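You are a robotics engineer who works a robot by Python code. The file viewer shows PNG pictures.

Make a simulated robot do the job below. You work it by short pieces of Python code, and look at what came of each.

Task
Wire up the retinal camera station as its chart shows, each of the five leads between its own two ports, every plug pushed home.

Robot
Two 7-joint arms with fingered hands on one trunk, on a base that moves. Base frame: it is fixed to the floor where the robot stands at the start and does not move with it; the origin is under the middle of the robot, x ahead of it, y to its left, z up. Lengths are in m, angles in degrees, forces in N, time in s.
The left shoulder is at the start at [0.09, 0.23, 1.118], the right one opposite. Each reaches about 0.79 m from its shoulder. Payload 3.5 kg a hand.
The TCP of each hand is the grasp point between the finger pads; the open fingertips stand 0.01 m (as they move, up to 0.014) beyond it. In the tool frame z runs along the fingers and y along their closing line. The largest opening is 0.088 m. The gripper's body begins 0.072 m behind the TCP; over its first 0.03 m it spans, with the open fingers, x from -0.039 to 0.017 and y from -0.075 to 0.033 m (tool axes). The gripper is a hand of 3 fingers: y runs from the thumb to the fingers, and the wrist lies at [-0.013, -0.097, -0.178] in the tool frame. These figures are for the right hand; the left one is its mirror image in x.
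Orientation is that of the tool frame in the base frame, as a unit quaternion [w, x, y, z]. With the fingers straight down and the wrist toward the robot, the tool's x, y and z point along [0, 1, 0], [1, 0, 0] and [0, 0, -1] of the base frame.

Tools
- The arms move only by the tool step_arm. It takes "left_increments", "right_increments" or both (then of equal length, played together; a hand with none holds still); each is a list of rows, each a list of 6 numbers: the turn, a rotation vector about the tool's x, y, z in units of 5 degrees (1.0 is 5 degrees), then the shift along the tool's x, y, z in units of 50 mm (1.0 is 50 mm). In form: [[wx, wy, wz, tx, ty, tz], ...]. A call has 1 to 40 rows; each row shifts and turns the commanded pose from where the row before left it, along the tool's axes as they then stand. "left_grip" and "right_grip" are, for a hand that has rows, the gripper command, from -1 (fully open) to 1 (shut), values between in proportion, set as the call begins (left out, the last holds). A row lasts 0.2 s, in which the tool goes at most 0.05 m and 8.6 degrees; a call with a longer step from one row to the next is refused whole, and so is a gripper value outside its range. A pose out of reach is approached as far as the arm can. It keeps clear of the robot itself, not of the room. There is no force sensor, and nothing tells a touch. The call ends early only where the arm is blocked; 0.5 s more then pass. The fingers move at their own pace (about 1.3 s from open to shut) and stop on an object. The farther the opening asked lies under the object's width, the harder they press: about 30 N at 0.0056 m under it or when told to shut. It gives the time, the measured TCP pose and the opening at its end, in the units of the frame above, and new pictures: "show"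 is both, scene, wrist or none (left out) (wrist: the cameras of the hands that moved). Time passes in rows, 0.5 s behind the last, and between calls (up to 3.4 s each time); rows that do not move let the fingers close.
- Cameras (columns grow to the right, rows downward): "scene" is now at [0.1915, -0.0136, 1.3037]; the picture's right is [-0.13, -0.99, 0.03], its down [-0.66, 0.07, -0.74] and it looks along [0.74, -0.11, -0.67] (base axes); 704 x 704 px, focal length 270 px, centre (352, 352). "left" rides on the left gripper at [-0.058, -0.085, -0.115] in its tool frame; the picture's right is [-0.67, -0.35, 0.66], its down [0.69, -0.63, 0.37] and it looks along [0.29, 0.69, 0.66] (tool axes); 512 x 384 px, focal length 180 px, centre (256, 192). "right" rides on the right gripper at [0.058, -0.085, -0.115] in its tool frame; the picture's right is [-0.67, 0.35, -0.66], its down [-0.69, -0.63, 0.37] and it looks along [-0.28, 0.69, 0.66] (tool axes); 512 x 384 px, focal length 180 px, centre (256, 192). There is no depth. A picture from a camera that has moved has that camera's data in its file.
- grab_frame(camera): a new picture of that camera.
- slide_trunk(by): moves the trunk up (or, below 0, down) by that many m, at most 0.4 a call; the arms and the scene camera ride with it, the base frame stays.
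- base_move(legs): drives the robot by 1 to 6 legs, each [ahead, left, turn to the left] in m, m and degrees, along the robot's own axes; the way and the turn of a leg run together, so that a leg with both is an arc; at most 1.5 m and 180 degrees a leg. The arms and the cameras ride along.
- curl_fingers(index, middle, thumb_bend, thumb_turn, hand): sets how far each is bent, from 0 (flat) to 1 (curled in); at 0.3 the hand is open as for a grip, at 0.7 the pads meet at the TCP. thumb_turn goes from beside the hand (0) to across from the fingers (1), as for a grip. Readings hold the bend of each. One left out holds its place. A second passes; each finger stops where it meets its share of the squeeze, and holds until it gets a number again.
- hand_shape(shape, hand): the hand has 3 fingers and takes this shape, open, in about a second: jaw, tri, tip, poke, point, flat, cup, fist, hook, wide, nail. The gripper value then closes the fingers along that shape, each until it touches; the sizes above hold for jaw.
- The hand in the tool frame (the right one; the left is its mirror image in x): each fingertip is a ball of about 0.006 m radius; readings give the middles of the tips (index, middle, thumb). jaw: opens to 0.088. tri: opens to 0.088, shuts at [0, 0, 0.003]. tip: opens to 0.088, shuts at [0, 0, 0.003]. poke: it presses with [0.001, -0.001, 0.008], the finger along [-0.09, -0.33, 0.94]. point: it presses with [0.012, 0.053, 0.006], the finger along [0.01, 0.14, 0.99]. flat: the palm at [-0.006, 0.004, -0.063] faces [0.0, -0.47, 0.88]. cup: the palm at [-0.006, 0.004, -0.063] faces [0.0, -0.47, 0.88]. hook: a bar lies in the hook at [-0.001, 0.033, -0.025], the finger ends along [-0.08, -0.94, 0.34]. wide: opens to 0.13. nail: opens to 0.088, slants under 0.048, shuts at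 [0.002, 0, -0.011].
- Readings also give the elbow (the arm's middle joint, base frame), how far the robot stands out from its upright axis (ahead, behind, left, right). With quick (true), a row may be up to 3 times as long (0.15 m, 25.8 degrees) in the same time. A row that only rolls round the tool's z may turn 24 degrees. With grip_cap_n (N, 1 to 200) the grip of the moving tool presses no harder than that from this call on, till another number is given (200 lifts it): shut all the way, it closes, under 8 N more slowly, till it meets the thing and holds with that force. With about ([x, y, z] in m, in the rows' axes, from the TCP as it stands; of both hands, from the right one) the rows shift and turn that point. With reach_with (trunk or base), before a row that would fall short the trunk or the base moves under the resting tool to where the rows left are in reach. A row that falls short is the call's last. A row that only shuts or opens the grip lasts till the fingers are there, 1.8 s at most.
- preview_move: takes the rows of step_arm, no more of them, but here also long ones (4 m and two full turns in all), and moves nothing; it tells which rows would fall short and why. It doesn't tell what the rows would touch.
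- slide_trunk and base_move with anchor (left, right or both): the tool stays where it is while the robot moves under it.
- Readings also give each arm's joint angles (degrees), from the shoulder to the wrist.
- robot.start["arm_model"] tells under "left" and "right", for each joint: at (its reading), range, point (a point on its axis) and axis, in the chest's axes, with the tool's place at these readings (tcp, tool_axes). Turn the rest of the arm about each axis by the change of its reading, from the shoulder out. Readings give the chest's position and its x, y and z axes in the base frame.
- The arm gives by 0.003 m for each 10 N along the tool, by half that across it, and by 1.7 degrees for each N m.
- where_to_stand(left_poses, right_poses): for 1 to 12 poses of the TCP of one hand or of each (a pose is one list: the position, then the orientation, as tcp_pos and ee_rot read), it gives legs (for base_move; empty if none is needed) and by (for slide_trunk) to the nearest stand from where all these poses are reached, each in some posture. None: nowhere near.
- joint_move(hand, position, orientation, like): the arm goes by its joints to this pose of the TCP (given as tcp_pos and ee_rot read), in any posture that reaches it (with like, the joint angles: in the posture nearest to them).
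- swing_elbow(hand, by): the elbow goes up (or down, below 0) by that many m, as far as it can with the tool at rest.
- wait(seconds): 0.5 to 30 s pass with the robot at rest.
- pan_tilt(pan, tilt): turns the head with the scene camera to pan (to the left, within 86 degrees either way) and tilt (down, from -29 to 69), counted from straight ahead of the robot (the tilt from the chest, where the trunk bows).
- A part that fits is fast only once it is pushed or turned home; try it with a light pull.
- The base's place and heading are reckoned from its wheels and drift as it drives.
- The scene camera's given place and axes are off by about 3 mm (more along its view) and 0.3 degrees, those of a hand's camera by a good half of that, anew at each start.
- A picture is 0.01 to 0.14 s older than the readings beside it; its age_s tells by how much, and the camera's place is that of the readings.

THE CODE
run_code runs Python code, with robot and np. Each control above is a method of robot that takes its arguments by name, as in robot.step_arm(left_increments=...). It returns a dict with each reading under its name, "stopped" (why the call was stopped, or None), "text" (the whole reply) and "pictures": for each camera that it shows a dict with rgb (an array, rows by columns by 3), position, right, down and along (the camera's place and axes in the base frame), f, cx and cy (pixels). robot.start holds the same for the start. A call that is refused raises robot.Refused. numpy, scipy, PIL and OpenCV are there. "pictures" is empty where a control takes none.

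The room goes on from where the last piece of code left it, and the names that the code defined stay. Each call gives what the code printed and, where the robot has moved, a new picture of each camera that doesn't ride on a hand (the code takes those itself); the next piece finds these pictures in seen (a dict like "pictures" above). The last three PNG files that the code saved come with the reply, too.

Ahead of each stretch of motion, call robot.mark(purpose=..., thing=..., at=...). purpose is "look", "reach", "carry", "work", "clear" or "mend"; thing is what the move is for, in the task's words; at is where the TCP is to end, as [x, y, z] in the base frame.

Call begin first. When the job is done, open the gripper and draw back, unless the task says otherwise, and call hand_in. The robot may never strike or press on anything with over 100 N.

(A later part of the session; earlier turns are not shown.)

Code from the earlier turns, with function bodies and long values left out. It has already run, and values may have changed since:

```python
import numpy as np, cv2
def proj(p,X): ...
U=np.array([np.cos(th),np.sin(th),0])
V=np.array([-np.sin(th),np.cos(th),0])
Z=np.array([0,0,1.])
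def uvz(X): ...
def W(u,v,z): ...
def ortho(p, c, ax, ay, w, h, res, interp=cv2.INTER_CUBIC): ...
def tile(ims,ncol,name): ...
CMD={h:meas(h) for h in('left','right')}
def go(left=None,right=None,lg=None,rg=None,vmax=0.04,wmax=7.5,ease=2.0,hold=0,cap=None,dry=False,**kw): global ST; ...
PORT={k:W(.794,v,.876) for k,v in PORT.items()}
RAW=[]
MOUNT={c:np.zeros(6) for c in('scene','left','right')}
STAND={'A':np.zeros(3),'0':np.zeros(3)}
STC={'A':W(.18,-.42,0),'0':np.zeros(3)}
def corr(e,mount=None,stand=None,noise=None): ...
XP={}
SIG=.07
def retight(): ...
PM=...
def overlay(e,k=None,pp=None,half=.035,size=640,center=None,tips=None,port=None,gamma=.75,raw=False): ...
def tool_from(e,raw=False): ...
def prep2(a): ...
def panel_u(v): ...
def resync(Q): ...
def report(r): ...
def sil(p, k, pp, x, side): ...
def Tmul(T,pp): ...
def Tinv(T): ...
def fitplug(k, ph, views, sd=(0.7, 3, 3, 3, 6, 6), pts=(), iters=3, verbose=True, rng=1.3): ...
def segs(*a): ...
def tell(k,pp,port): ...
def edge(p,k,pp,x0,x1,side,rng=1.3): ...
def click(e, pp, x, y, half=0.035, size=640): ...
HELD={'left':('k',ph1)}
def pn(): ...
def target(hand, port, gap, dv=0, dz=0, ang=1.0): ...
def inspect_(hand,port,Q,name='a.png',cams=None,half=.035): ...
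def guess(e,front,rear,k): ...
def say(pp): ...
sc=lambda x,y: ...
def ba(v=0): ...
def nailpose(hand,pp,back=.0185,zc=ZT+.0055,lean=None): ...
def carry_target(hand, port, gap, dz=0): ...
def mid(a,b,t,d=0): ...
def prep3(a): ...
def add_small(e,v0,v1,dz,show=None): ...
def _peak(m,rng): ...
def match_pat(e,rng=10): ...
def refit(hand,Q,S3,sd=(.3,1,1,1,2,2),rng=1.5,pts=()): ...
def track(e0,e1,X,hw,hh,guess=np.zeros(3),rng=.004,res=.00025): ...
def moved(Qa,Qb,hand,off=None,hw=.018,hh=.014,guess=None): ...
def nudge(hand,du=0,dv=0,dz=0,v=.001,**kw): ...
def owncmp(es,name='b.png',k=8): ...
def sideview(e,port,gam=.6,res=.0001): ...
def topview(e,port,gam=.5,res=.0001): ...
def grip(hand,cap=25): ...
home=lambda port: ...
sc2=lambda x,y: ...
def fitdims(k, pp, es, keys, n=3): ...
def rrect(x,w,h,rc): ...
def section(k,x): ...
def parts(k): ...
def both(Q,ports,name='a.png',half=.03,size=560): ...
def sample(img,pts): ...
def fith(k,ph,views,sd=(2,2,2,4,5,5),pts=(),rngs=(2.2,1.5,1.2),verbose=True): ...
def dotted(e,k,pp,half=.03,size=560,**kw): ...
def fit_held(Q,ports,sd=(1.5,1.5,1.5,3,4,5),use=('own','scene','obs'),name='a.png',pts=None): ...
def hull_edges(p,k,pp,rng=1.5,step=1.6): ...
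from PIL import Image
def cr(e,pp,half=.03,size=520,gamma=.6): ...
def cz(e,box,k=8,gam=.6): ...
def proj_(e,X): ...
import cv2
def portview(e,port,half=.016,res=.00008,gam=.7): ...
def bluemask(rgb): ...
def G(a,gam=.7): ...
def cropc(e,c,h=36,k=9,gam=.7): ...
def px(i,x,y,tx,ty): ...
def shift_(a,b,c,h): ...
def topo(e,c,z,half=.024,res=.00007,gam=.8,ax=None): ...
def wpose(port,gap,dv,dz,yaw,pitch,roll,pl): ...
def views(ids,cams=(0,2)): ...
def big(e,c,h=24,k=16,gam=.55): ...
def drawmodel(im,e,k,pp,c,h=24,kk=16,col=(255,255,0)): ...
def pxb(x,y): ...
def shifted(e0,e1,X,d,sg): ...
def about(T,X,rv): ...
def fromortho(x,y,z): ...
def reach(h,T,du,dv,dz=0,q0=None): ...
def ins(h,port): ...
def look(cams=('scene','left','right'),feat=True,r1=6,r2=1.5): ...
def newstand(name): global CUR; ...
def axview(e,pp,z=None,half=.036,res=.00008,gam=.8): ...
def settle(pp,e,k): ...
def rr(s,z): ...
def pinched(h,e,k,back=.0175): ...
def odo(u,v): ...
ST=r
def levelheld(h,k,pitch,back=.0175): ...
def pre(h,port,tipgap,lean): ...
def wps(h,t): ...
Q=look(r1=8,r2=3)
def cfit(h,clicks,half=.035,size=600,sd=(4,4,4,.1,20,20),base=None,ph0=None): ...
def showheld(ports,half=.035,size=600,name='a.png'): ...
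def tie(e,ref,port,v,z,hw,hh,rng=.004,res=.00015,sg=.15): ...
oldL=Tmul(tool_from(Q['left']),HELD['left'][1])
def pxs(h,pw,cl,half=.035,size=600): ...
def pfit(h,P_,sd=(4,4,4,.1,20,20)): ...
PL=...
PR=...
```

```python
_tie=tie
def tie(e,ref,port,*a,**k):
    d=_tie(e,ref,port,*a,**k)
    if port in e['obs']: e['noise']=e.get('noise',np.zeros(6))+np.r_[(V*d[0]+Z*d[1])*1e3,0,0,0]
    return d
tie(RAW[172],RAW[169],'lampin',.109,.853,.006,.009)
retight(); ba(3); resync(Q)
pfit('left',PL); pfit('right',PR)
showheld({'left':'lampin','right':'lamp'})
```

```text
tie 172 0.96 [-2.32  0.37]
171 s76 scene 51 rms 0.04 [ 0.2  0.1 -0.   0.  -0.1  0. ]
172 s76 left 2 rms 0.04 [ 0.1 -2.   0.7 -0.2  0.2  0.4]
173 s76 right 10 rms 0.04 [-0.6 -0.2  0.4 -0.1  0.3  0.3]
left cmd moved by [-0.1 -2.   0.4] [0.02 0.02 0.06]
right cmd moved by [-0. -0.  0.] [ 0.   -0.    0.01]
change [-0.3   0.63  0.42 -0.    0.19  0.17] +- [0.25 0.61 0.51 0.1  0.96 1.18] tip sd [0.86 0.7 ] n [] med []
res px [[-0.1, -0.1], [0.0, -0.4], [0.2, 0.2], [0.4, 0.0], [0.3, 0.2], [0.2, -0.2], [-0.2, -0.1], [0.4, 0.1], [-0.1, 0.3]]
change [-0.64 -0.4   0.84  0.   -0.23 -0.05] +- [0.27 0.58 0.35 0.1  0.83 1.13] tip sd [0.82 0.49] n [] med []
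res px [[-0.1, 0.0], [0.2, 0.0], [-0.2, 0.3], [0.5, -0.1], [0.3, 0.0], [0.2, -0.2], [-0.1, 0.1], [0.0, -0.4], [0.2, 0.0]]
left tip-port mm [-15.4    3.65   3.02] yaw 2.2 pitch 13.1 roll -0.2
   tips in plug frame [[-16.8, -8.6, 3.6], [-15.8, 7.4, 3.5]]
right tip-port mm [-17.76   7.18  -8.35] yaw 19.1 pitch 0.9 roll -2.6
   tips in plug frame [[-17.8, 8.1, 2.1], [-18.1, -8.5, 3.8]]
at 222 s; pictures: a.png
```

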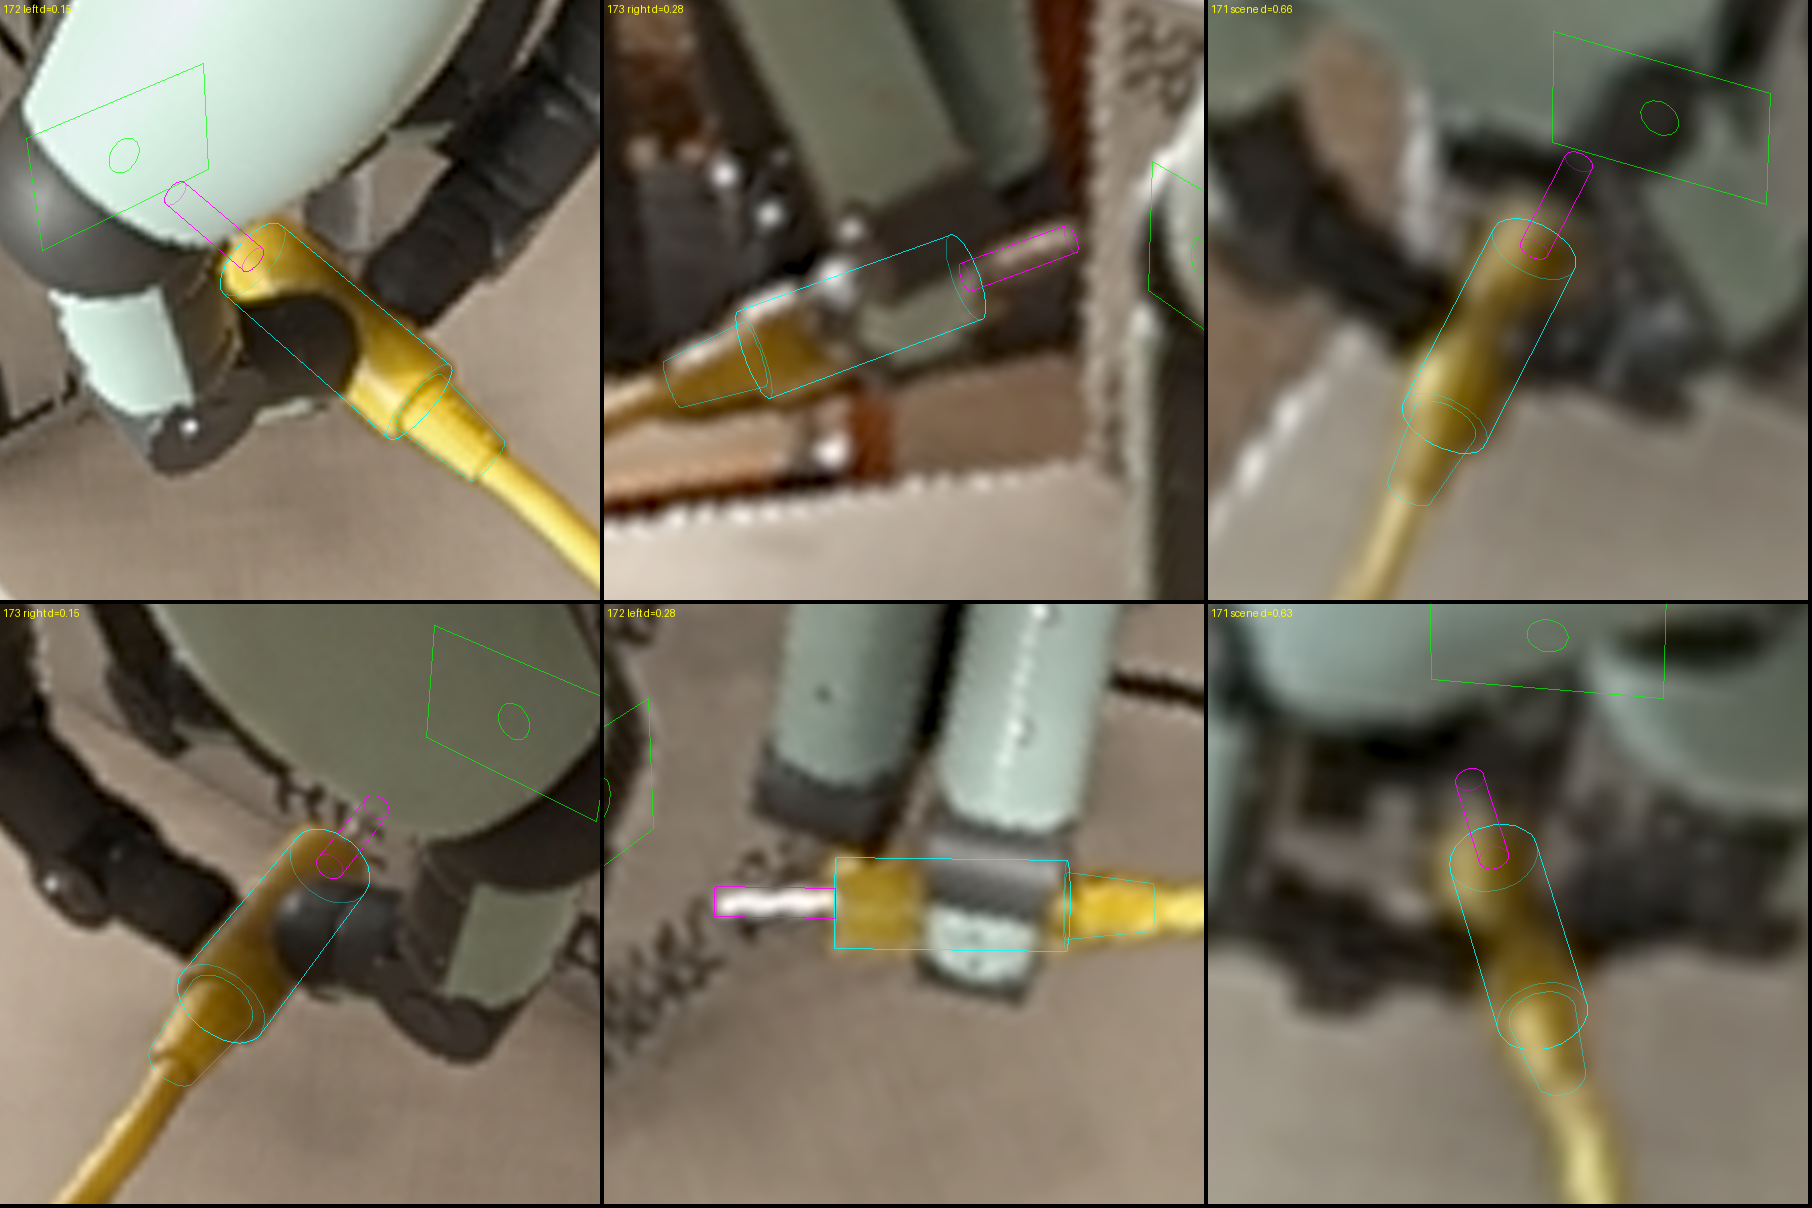

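```python
def tipw(h,T=None):
    k,ph=HELD[h]; pw=Tmul(T or CMD[h],ph); return pw[0]+PM[k]['pl']*pw[1][:,0]
def tipto(h,port,du,dv=0,dz=0,rv=np.zeros(3)):
    T=about(CMD[h],tipw(h),rv); return (T[0]+PORT[port]+du*U+dv*V+dz*Z-tipw(h,T),T[1])
tL=tipto('left','lampin',-.0025,0,-.0003,Z*-2); tR=tipto('right','lamp',-.0025,-.0004,0,Z*-7)
robot.mark(purpose="carry",thing="yellow plugs to LAMP INPUT and CAMERA LAMP",at=[float(x) for x in tR[0]])
go(left=[tL],right=[tR],vmax=.005,wmax=2)
Q=look(r1=6,r2=2); 
tie(Q['left'],RAW[169],'lampin',.109,.853,.006,.009); retight()
ba(3); resync(Q)
showheld({'left':'lampin','right':'lamp'},half=.03,size=600)
```

```text
left uvz [0.7606 0.0791 0.8705] err [-1.3 -0.2  2.1] rot [ 0.1 -0.2  0.2] w 0.0042 q [ 81  48 -60  54 136 -80 -59]
right uvz [ 0.762  -0.0814  0.8747] err [ 0.2 -0.7 -0.3] rot [ 0.2 -0.1 -0.1] w 0.0024 q [ 90  22 -61  48 111 -66 -32]
t 223.8 stopped None
174 scene 48 0 ['trig(-0.1,-0.3)', 'video(-0.2,-0.1)', 'screen(-0.5,-0.1)']
175 left 1 0 []
176 right 0 10 []
tie 175 0.95 [0.68 0.68]
174 s77 scene 51 rms 0.04 [ 0.1  0.  -0.   0.  -0.  -0. ]
175 s77 left 2 rms 0.01 [ 0.3  0.3  0.3  0.3 -0.2 -0.4]
176 s77 right 10 rms 0.06 [-0.2  0.6  0.1  0.5 -0.   0.4]
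left cmd moved by [-0.4 -1.3  0.8] [ 0.07 -0.12  0.08]
right cmd moved by [ 0.8 -0.3 -0.9] [0.05 0.01 0.03]
left tip-port mm [-2.9  -1.25  0.51] yaw 0.2 pitch 13.3 roll -0.1
   tips in plug frame [[-16.8, -8.6, 3.6], [-15.8, 7.4, 3.5]]
right tip-port mm [-1.68 -0.64 -0.91] yaw 12.1 pitch 0.9 roll -2.6
   tips in plug frame [[-17.8, 8.1, 2.1], [-19.0, -8.0, 3.9]]
at 224 s; pictures: scene, a.png
```

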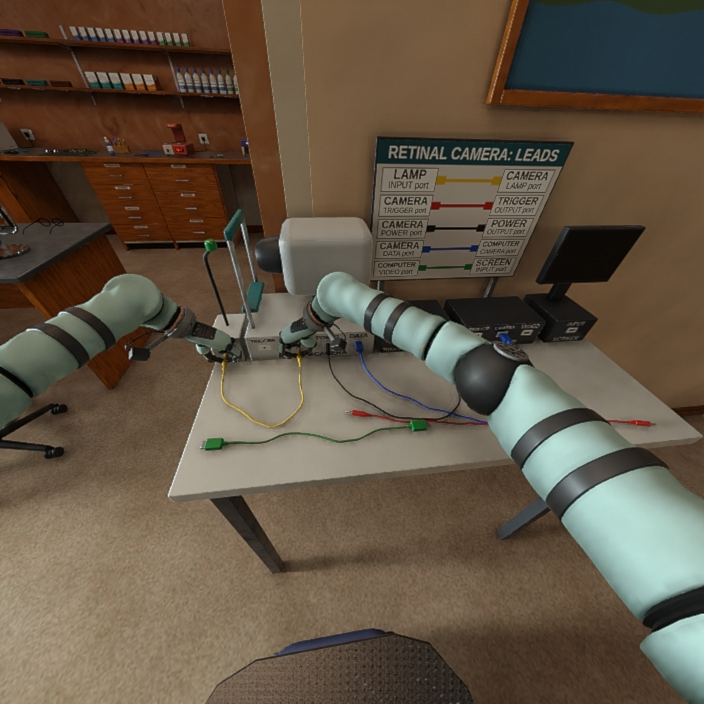

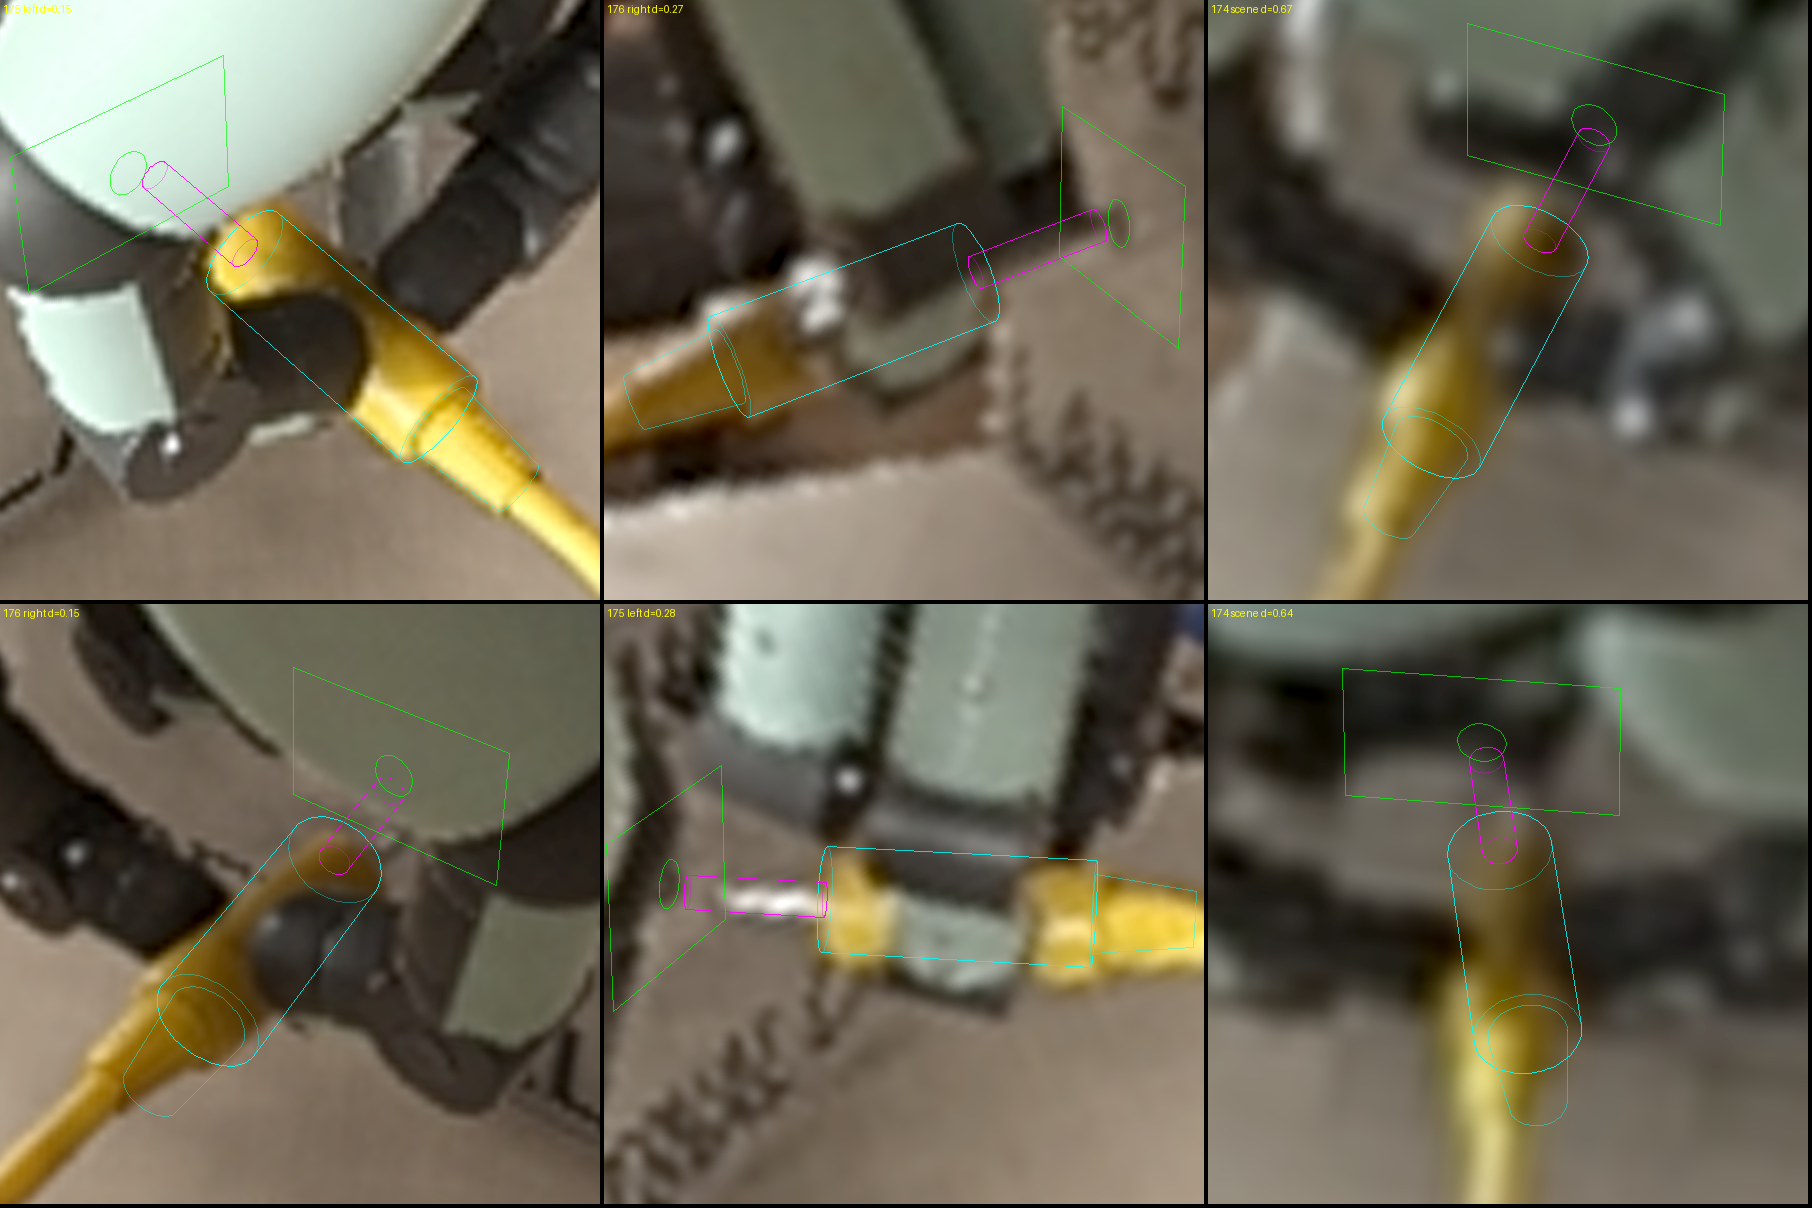

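```python
def pan(e,v,hw=.05,hh=.04,res=.000115,gam=.7,port=None):
    X=W(.7894,v,.879); a=np.array(G(ortho(corr(e),X,-V,-Z,2*hw,2*hh,res),gam))
    for k in PORT:
        d=PORT[k]-X; x=int(a.shape[1]/2-d@V/res); y=int(a.shape[0]/2-d@Z/res)
        if 0<=x<a.shape[1]: cv2.circle(a,(x,y),int(.0025/res),(0,255,0),1)
    cv2.putText(a,str(e['id']),(4,14),0,.5,(255,255,0),1); return Image.fromarray(a)
tile([pan(RAW[176],.075),pan(RAW[169],.075),pan(RAW[175],-.085),pan(RAW[168],-.085)],2,'b.png')
tile([overlay(Q['right'],center=PORT['lampin']-.008*U,half=.018,size=800,raw=True,gamma=.6),overlay(Q['left'],center=PORT['lamp']-.008*U,half=.018,size=800,raw=True,gamma=.7)],2,'c.png')
```

```text
at 224 s; pictures: b.png, c.png
```

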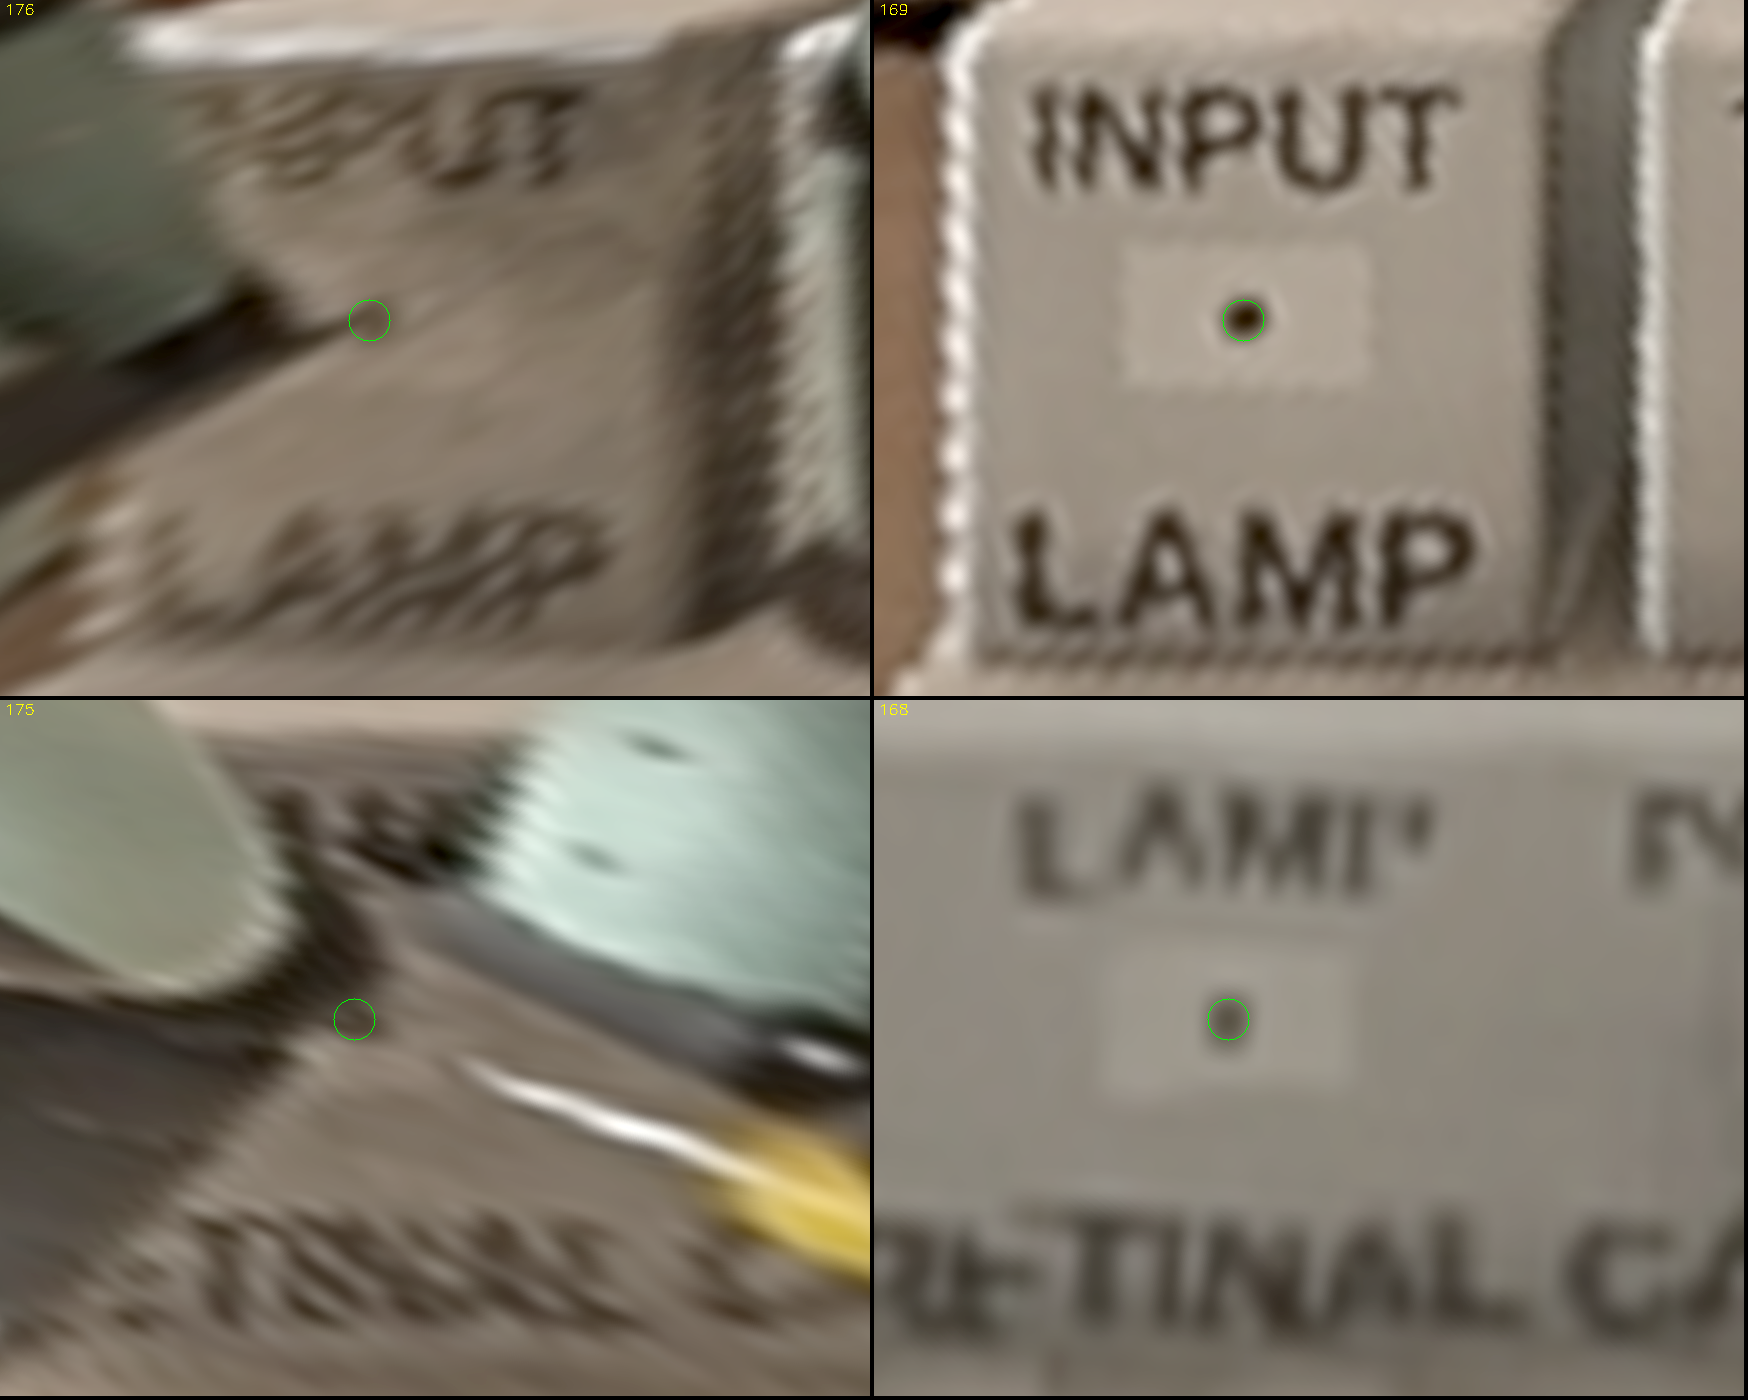

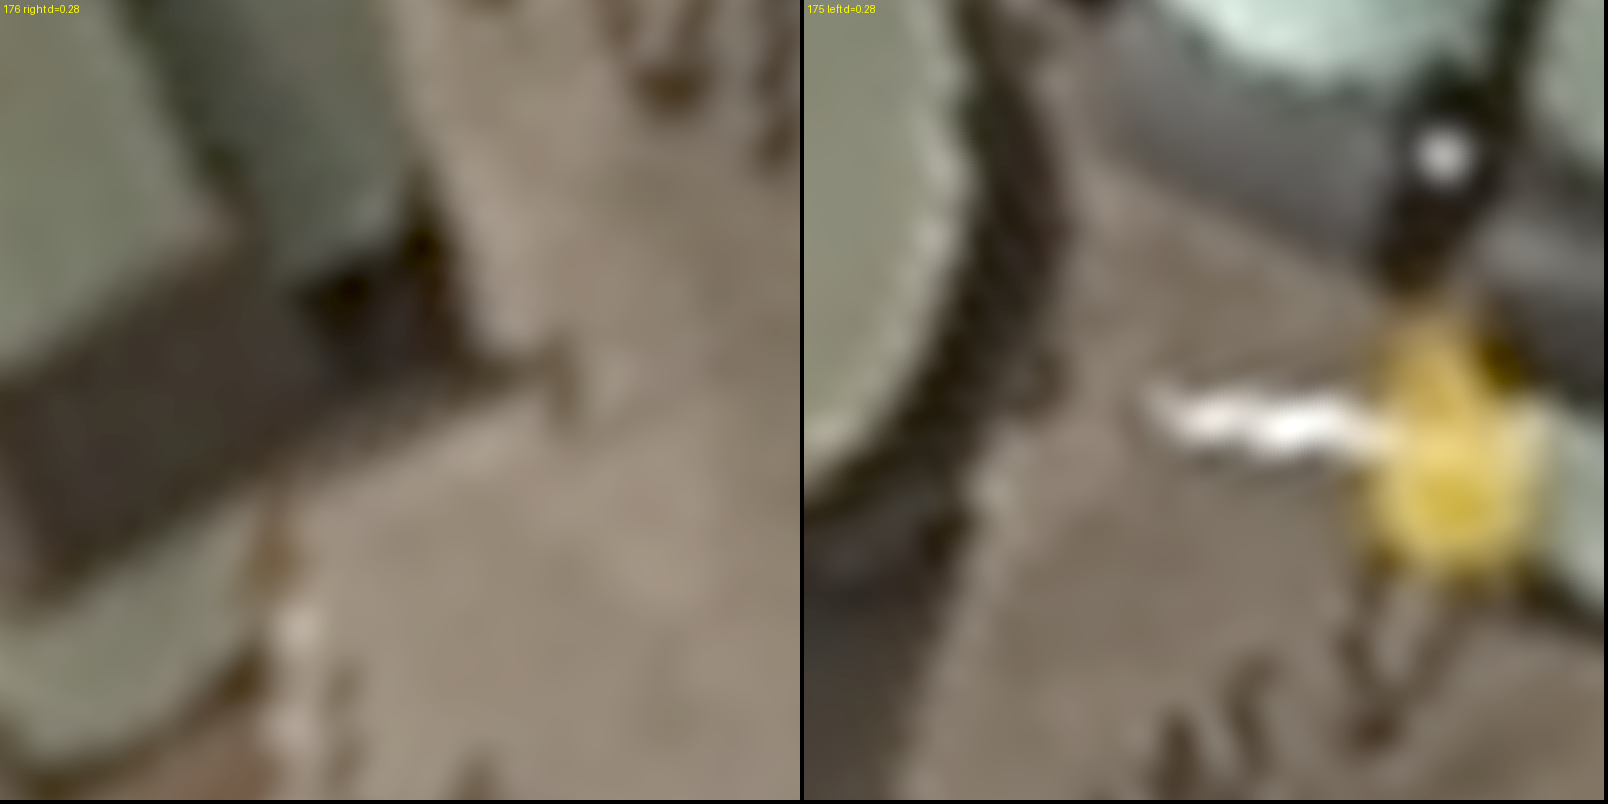

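```python
cur_=lambda h: Tmul(tool_from(Q[h]),HELD[h][1])
PR=pxs('right',cur_('right'),[('obs',14,(116,294),.35),('obs',0,(224,306),.3),('obs',-27,(494,324),.4),('scene',0,(297,246),.7),('scene',-27,(284,436),.5),('scene',-37,(280,506),.5),('own',-37,(108,468),.5),('own',-27,(180,408),.5),('own',0,(335,258),.8)],half=.03)
PL=pxs('left',cur_('left'),[('obs',-37,(24,402),.4),('obs',-27,(124,367),.6),('obs',14,(499,222),.4),('scene',0,(317,238),.6),('scene',-27,(212,438),.5),('scene',-37,(167,515),.5),('own',-37,(520,488),.5),('own',-27,(438,420),.5),('own',0,(243,252),.8)],half=.03)
pfit('left',PL); pfit('right',PR)
showheld({'left':'lampin','right':'lamp'},half=.03)
```

```text
change [-0.13  0.31  0.33  0.    0.06 -0.18] +- [0.25 0.65 0.51 0.1  0.98 1.28] tip sd [0.93 0.71] n [] med []
res px [[0.3, 0.1], [0.2, -0.3], [-0.2, -0.4], [0.5, -0.1], [0.4, -0.0], [0.5, -0.1], [0.1, 0.3], [0.0, -0.0], [0.1, -0.2]]
change [-0.37 -0.13 -1.14  0.    2.66 -6.95] +- [0.29 0.59 0.38 0.1  0.88 1.22] tip sd [0.86 0.54] n [] med []
res px [[-0.2, 1.7], [0.0, -0.0], [-0.3, 0.2], [-0.1, 0.5], [0.2, -0.1], [0.2, -0.2], [-0.2, -0.0], [-0.0, -0.4], [-1.1, 0.1]]
left tip-port mm [-3.1  -0.99  0.78] yaw 0.0 pitch 13.2 roll -0.0
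   tips in plug frame [[-16.7, -8.9, 3.3], [-15.7, 7.0, 3.1]]
right tip-port mm [-1.73 -2.6  -2.62] yaw 5.1 pitch -1.5 roll -2.6
   tips in plug frame [[-18.4, 6.1, 2.4], [-17.8, -10.1, 4.2]]
at 224 s; pictures: a.png
```

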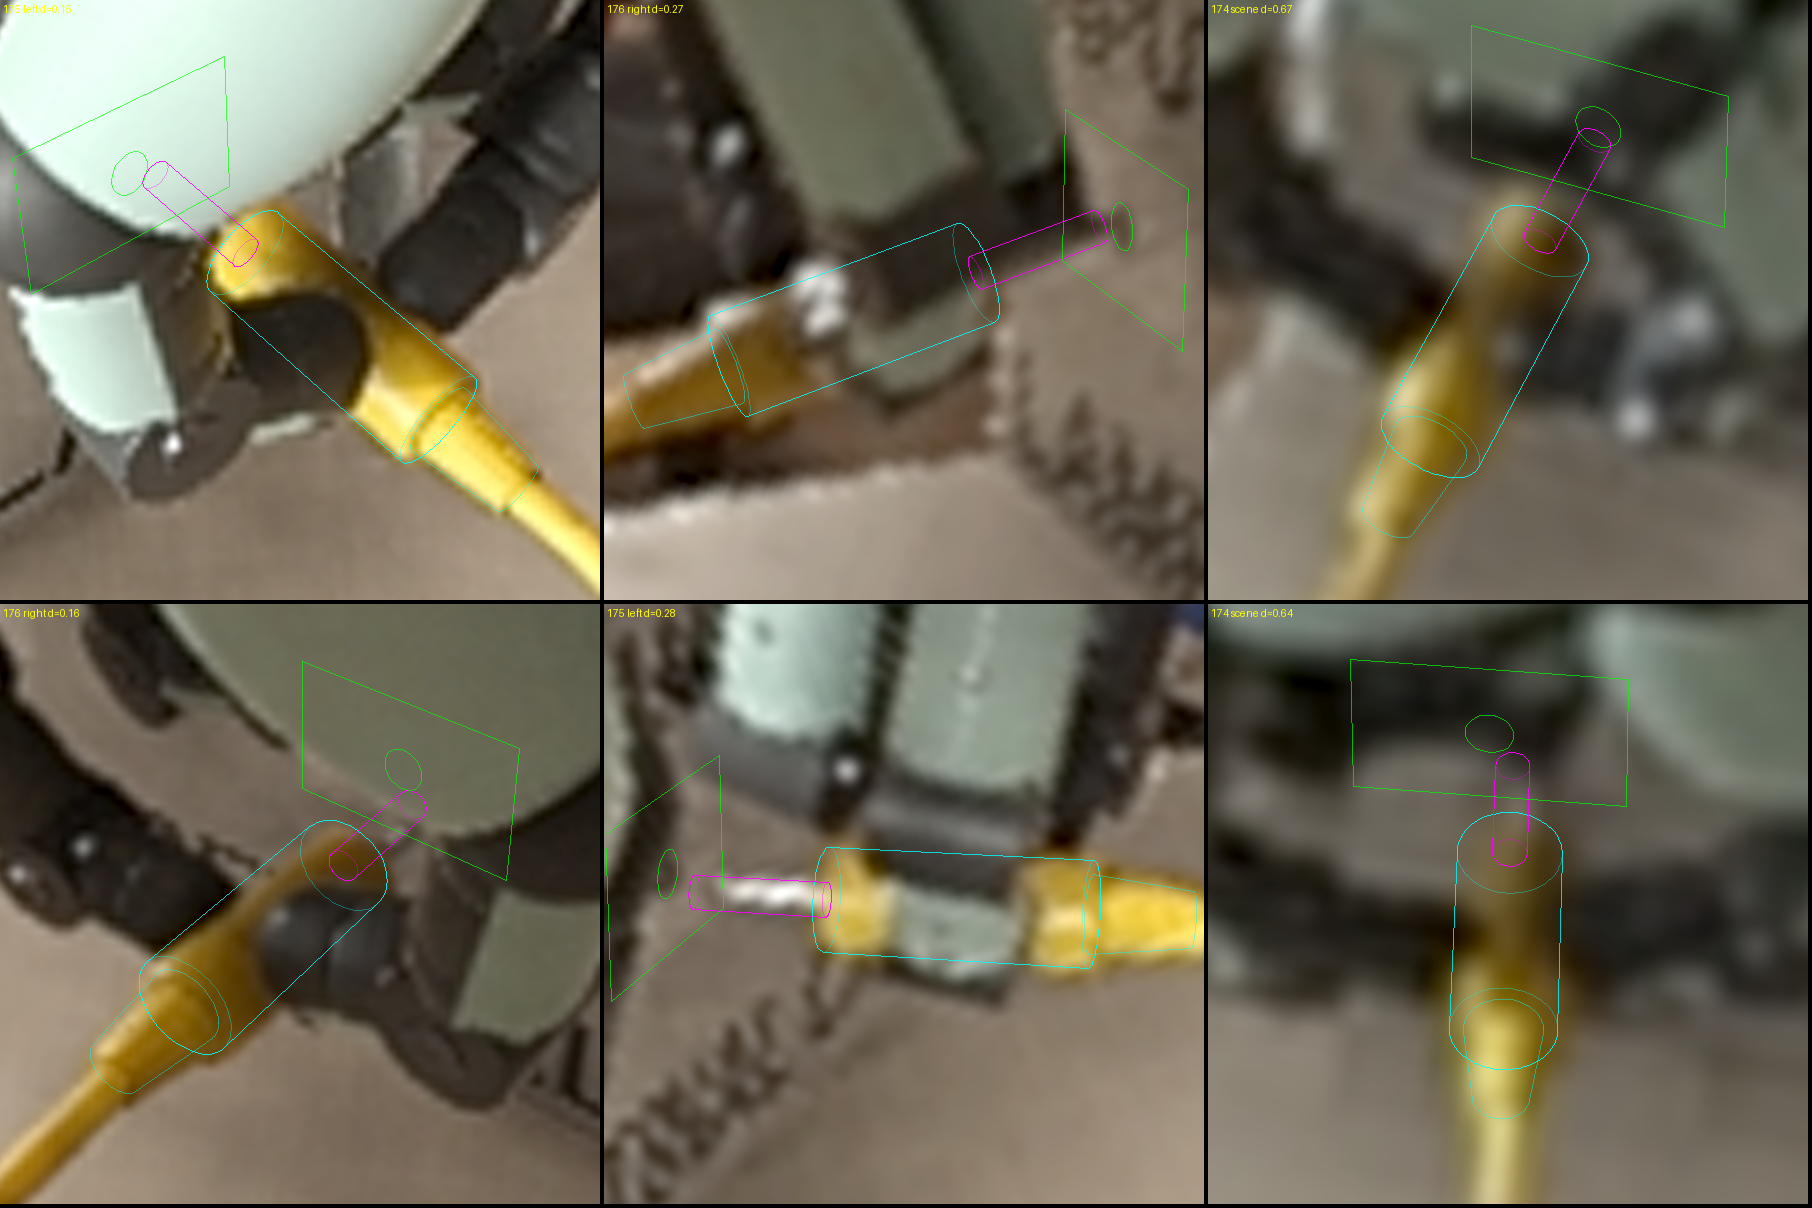

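```python
pl_,Rl=CMD['left']; pr_,Rr=CMD['right']
dl=.0006*V-.0007*Z; dr=.0024*V+.0021*Z
WL=[(pl_+dl+.001*U,Rl),(pl_+dl+.0072*U+.0004*Z,Rl)]; WR=[(pr_+dr+.0002*U,Rr),(pr_+dr+.0058*U,Rr)]
robot.mark(purpose="work",thing="yellow plugs into LAMP INPUT and CAMERA LAMP",at=[float(x) for x in WR[-1][0]])
go(left=WL,right=WR,vmax=.0014,wmax=1)
Qc=Q
Q=look(r1=6,r2=2); 
tie(Q['left'],RAW[169],'lampin',.109,.853,.006,.009); retight()
ba(3)
for h in ('left','right'):
    b=tool_from(Q[h]); print(h,'cmd-now',np.round((uvz(CMD[h][0])-uvz(b[0]))*1000,2))
showheld({'left':'lampin','right':'lamp'},half=.03,size=600)
tile([overlay(Q['right'],center=PORT['lampin']-.008*U,half=.018,size=800,raw=True,gamma=.6),overlay(Q['left'],center=PORT['lamp']-.008*U,half=.018,size=800,raw=True,gamma=.7)],2,'c.png')
```

```text
left uvz [0.768  0.0791 0.8687] err [-0.7  0.5 -0.1] rot [-0.1 -0.2  0.1] w 0.0027 q [ 82  46 -60  50 137 -82 -60]
right uvz [ 0.7666 -0.0764  0.8766] err [-1.9  2.2  0.4] rot [-0.1 -0.1  0.2] w 0.0015 q [ 91  20 -60  44 112 -67 -34]
t 226.1 stopped None
177 scene 48 0 ['trig(-0.1,-0.2)', 'video(-0.1,-0.0)', 'screen(-0.3,-0.2)']
178 left 1 1 []
179 right 0 11 []
tie 178 0.95 [ 0.08 -0.52]
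177 s78 scene 51 rms 0.03 [-0.1  0.1  0.1  0.  -0.1  0. ]
178 s78 left 3 rms 0.00 [-0.1  0.  -0.4  0.4  0.4  0.3]
179 s78 right 11 rms 0.03 [ 0.5 -0.4  1.1  0.2 -0.6 -0.1]
left cmd-now [0.47 0.13 0.21]
right cmd-now [ 1.13 -2.65 -0.49]
left tip-port mm [ 3.67 -0.56  0.27] yaw -0.1 pitch 13.2 roll -0.1
   tips in plug frame [[-16.7, -8.9, 3.3], [-16.2, 6.4, 4.2]]
right tip-port mm [ 2.96  2.49 -0.06] yaw 5.2 pitch -1.6 roll -2.6
   tips in plug frame [[-15.3, 6.7, 1.7], [-17.8, -10.1, 4.2]]
at 226 s; pictures: scene, a.png, c.png
```

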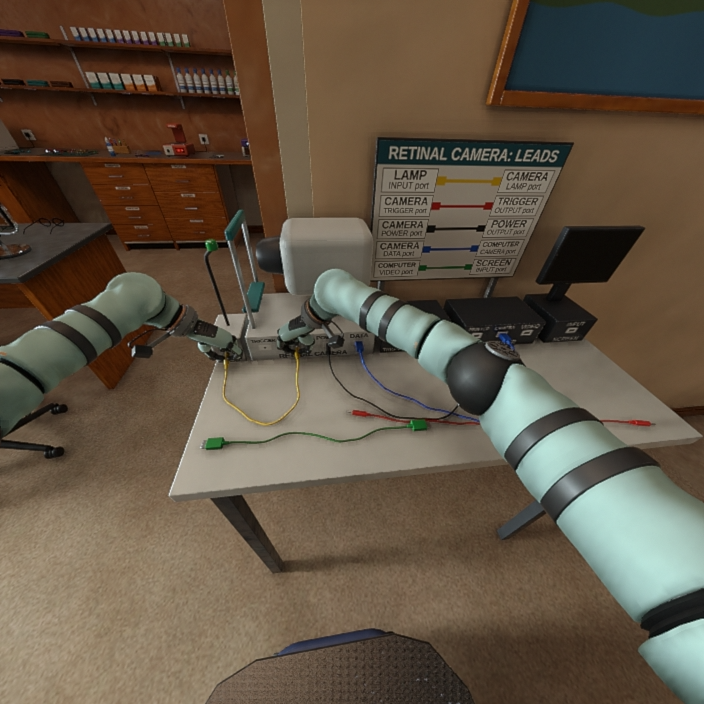

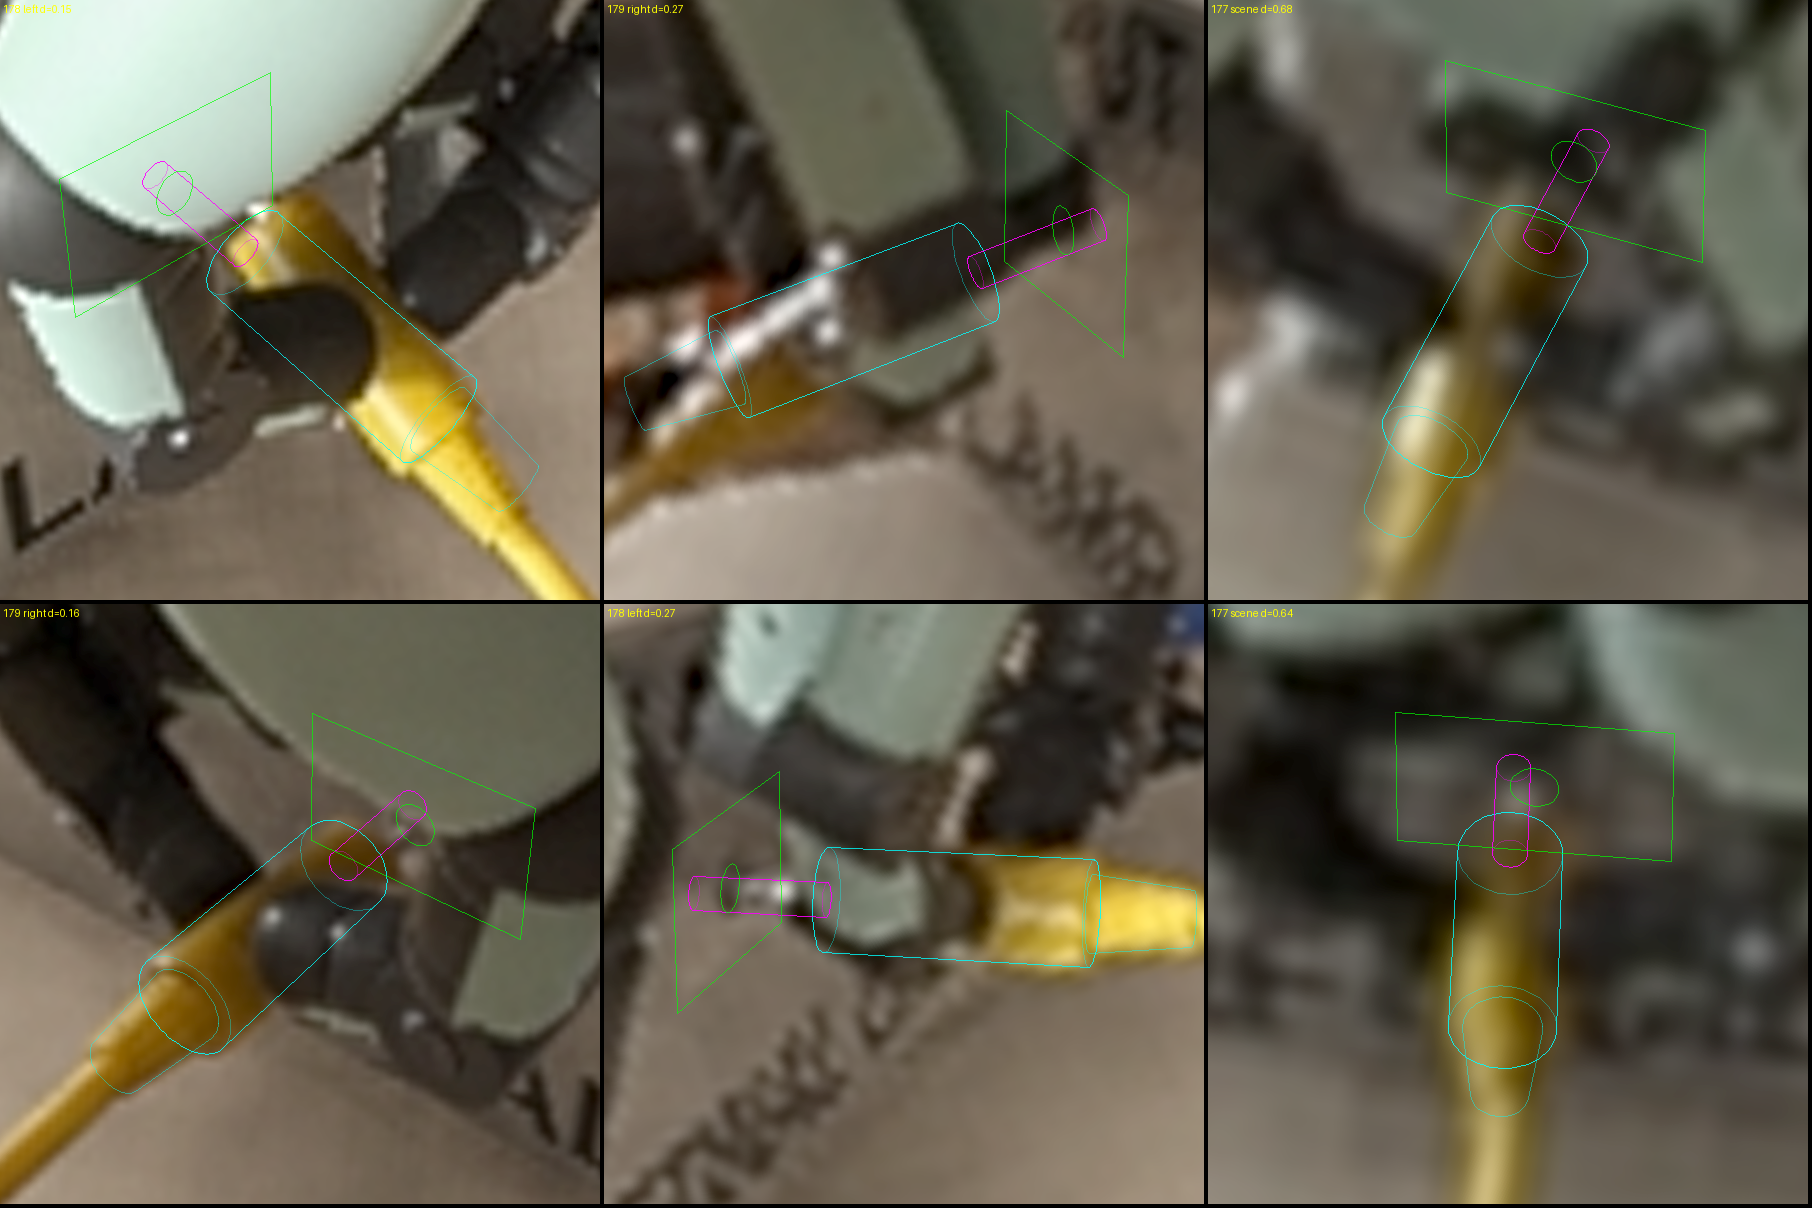

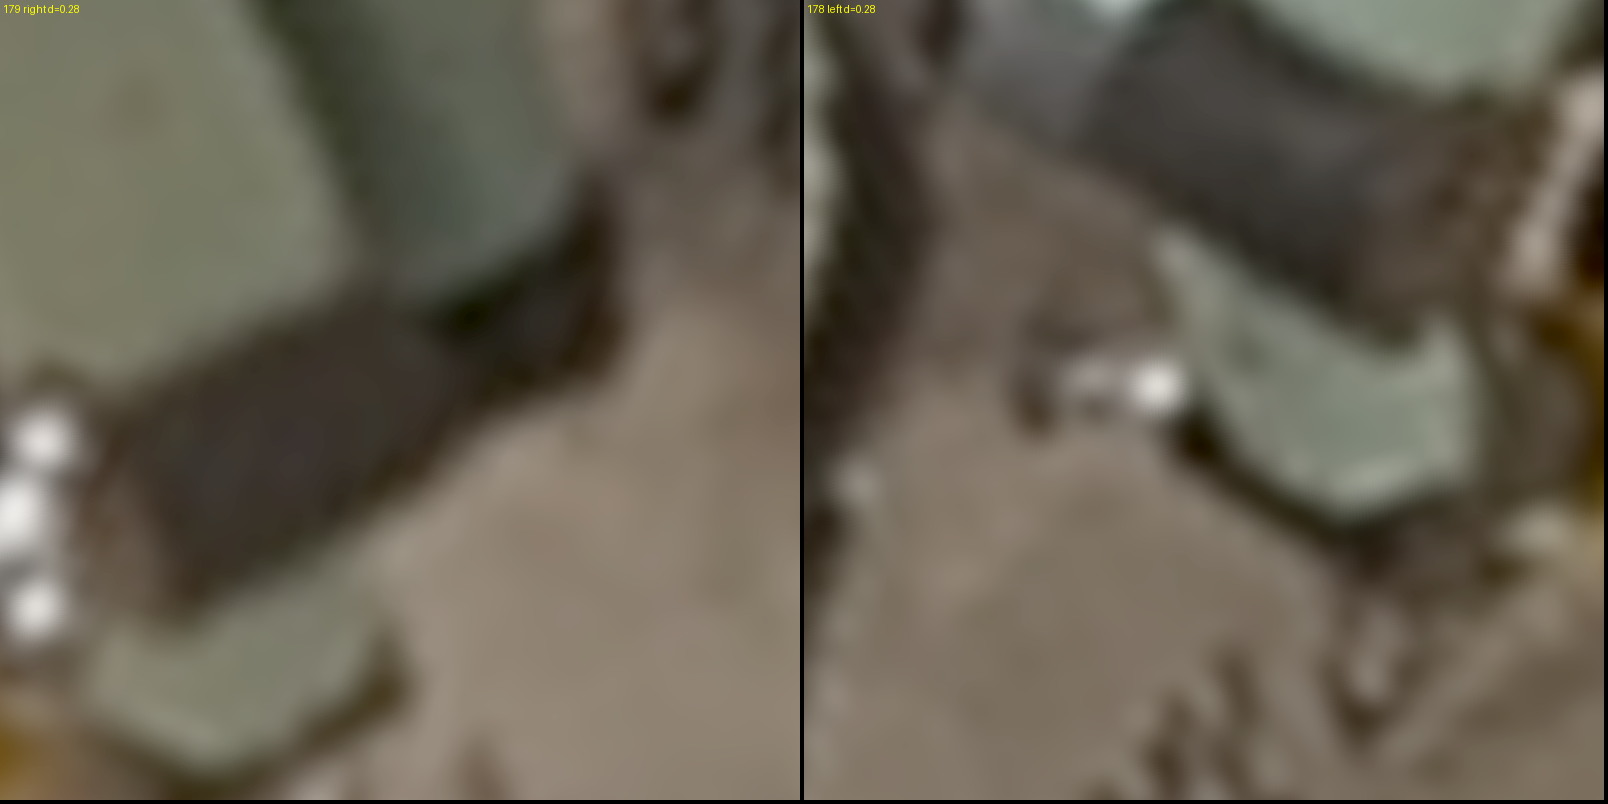

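```python
PL=pxs('left',cur_('left'),[('own',-37,(508,532),.5),('own',-27,(433,438),.5),('own',0,(272,228),.6),('obs',-37,(58,447),.5),('obs',-27,(146,395),.6),('scene',0,(312,215),.8),('scene',-27,(235,440),.6),('scene',-37,(197,535),.6)],half=.03)
PR=pxs('right',cur_('right'),[('own',-37,(112,464),.5),('own',-27,(183,401),.5),('own',0,(352,264),.8),('obs',-27,(491,313),.4),('obs',-37,(594,318),.5),('obs',5,(171,289),.6),('scene',0,(327,246),.7),('scene',-27,(289,436),.5),('scene',-37,(283,510),.5)],half=.03)
pfit('left',PL); pfit('right',PR)
showheld({'left':'lampin','right':'lamp'},half=.03)
print(ST['left_fingertips'],ST['right_fingertips'])
tile([G(Q['left']['raw']['rgb'][120:330,150:360],.8).resize((840,840),Image.BICUBIC),G(Q['right']['raw']['rgb'][100:310,170:380],.7).resize((840,840),Image.BICUBIC)],2,'b.png')
```

```text
change [ -0.68  -1.97   3.17   0.   -13.86  -2.88] +- [0.64 1.35 1.53 0.1  2.98 2.56] tip sd [1.94 2.23] n [] med []
res px [[-1.6, 0.8], [-0.2, -0.2], [-0.2, 0.4], [-0.5, -0.3], [-0.4, -0.5], [1.7, 0.2], [0.3, 1.0], [-0.0, 0.7]]
change [-0.13 -0.99  0.17 -0.   -0.71 -2.21] +- [0.32 0.67 0.55 0.1  1.07 1.3 ] tip sd [0.97 0.78] n [] med []
res px [[-0.0, -0.2], [-0.3, 0.1], [-0.0, -0.2], [-0.2, 0.1], [-0.0, 0.4], [0.1, -0.6], [-0.6, 0.2], [0.2, -0.5], [0.1, -0.7]]
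left tip-port mm [ 1.11 -3.21  6.37] yaw -3.2 pitch 27.0 roll 0.9
   tips in plug frame [[-15.1, -7.8, 3.9], [-15.2, 7.5, 4.7]]
right tip-port mm [2.96 0.98 0.36] yaw 3.0 pitch -0.8 roll -2.6
   tips in plug frame [[-15.4, 7.1, 1.7], [-17.2, -9.8, 4.2]]
[[-0.0031, 0.0056, -0.011], [0.0069, -0.0017, -0.0481], [-0.0032, -0.0097, -0.0119]] [[0.004, 0.0061, -0.0087], [-0.0066, -0.0004, -0.0503], [0.0022, -0.0107, -0.0117]]
at 226 s; pictures: a.png, b.png
```

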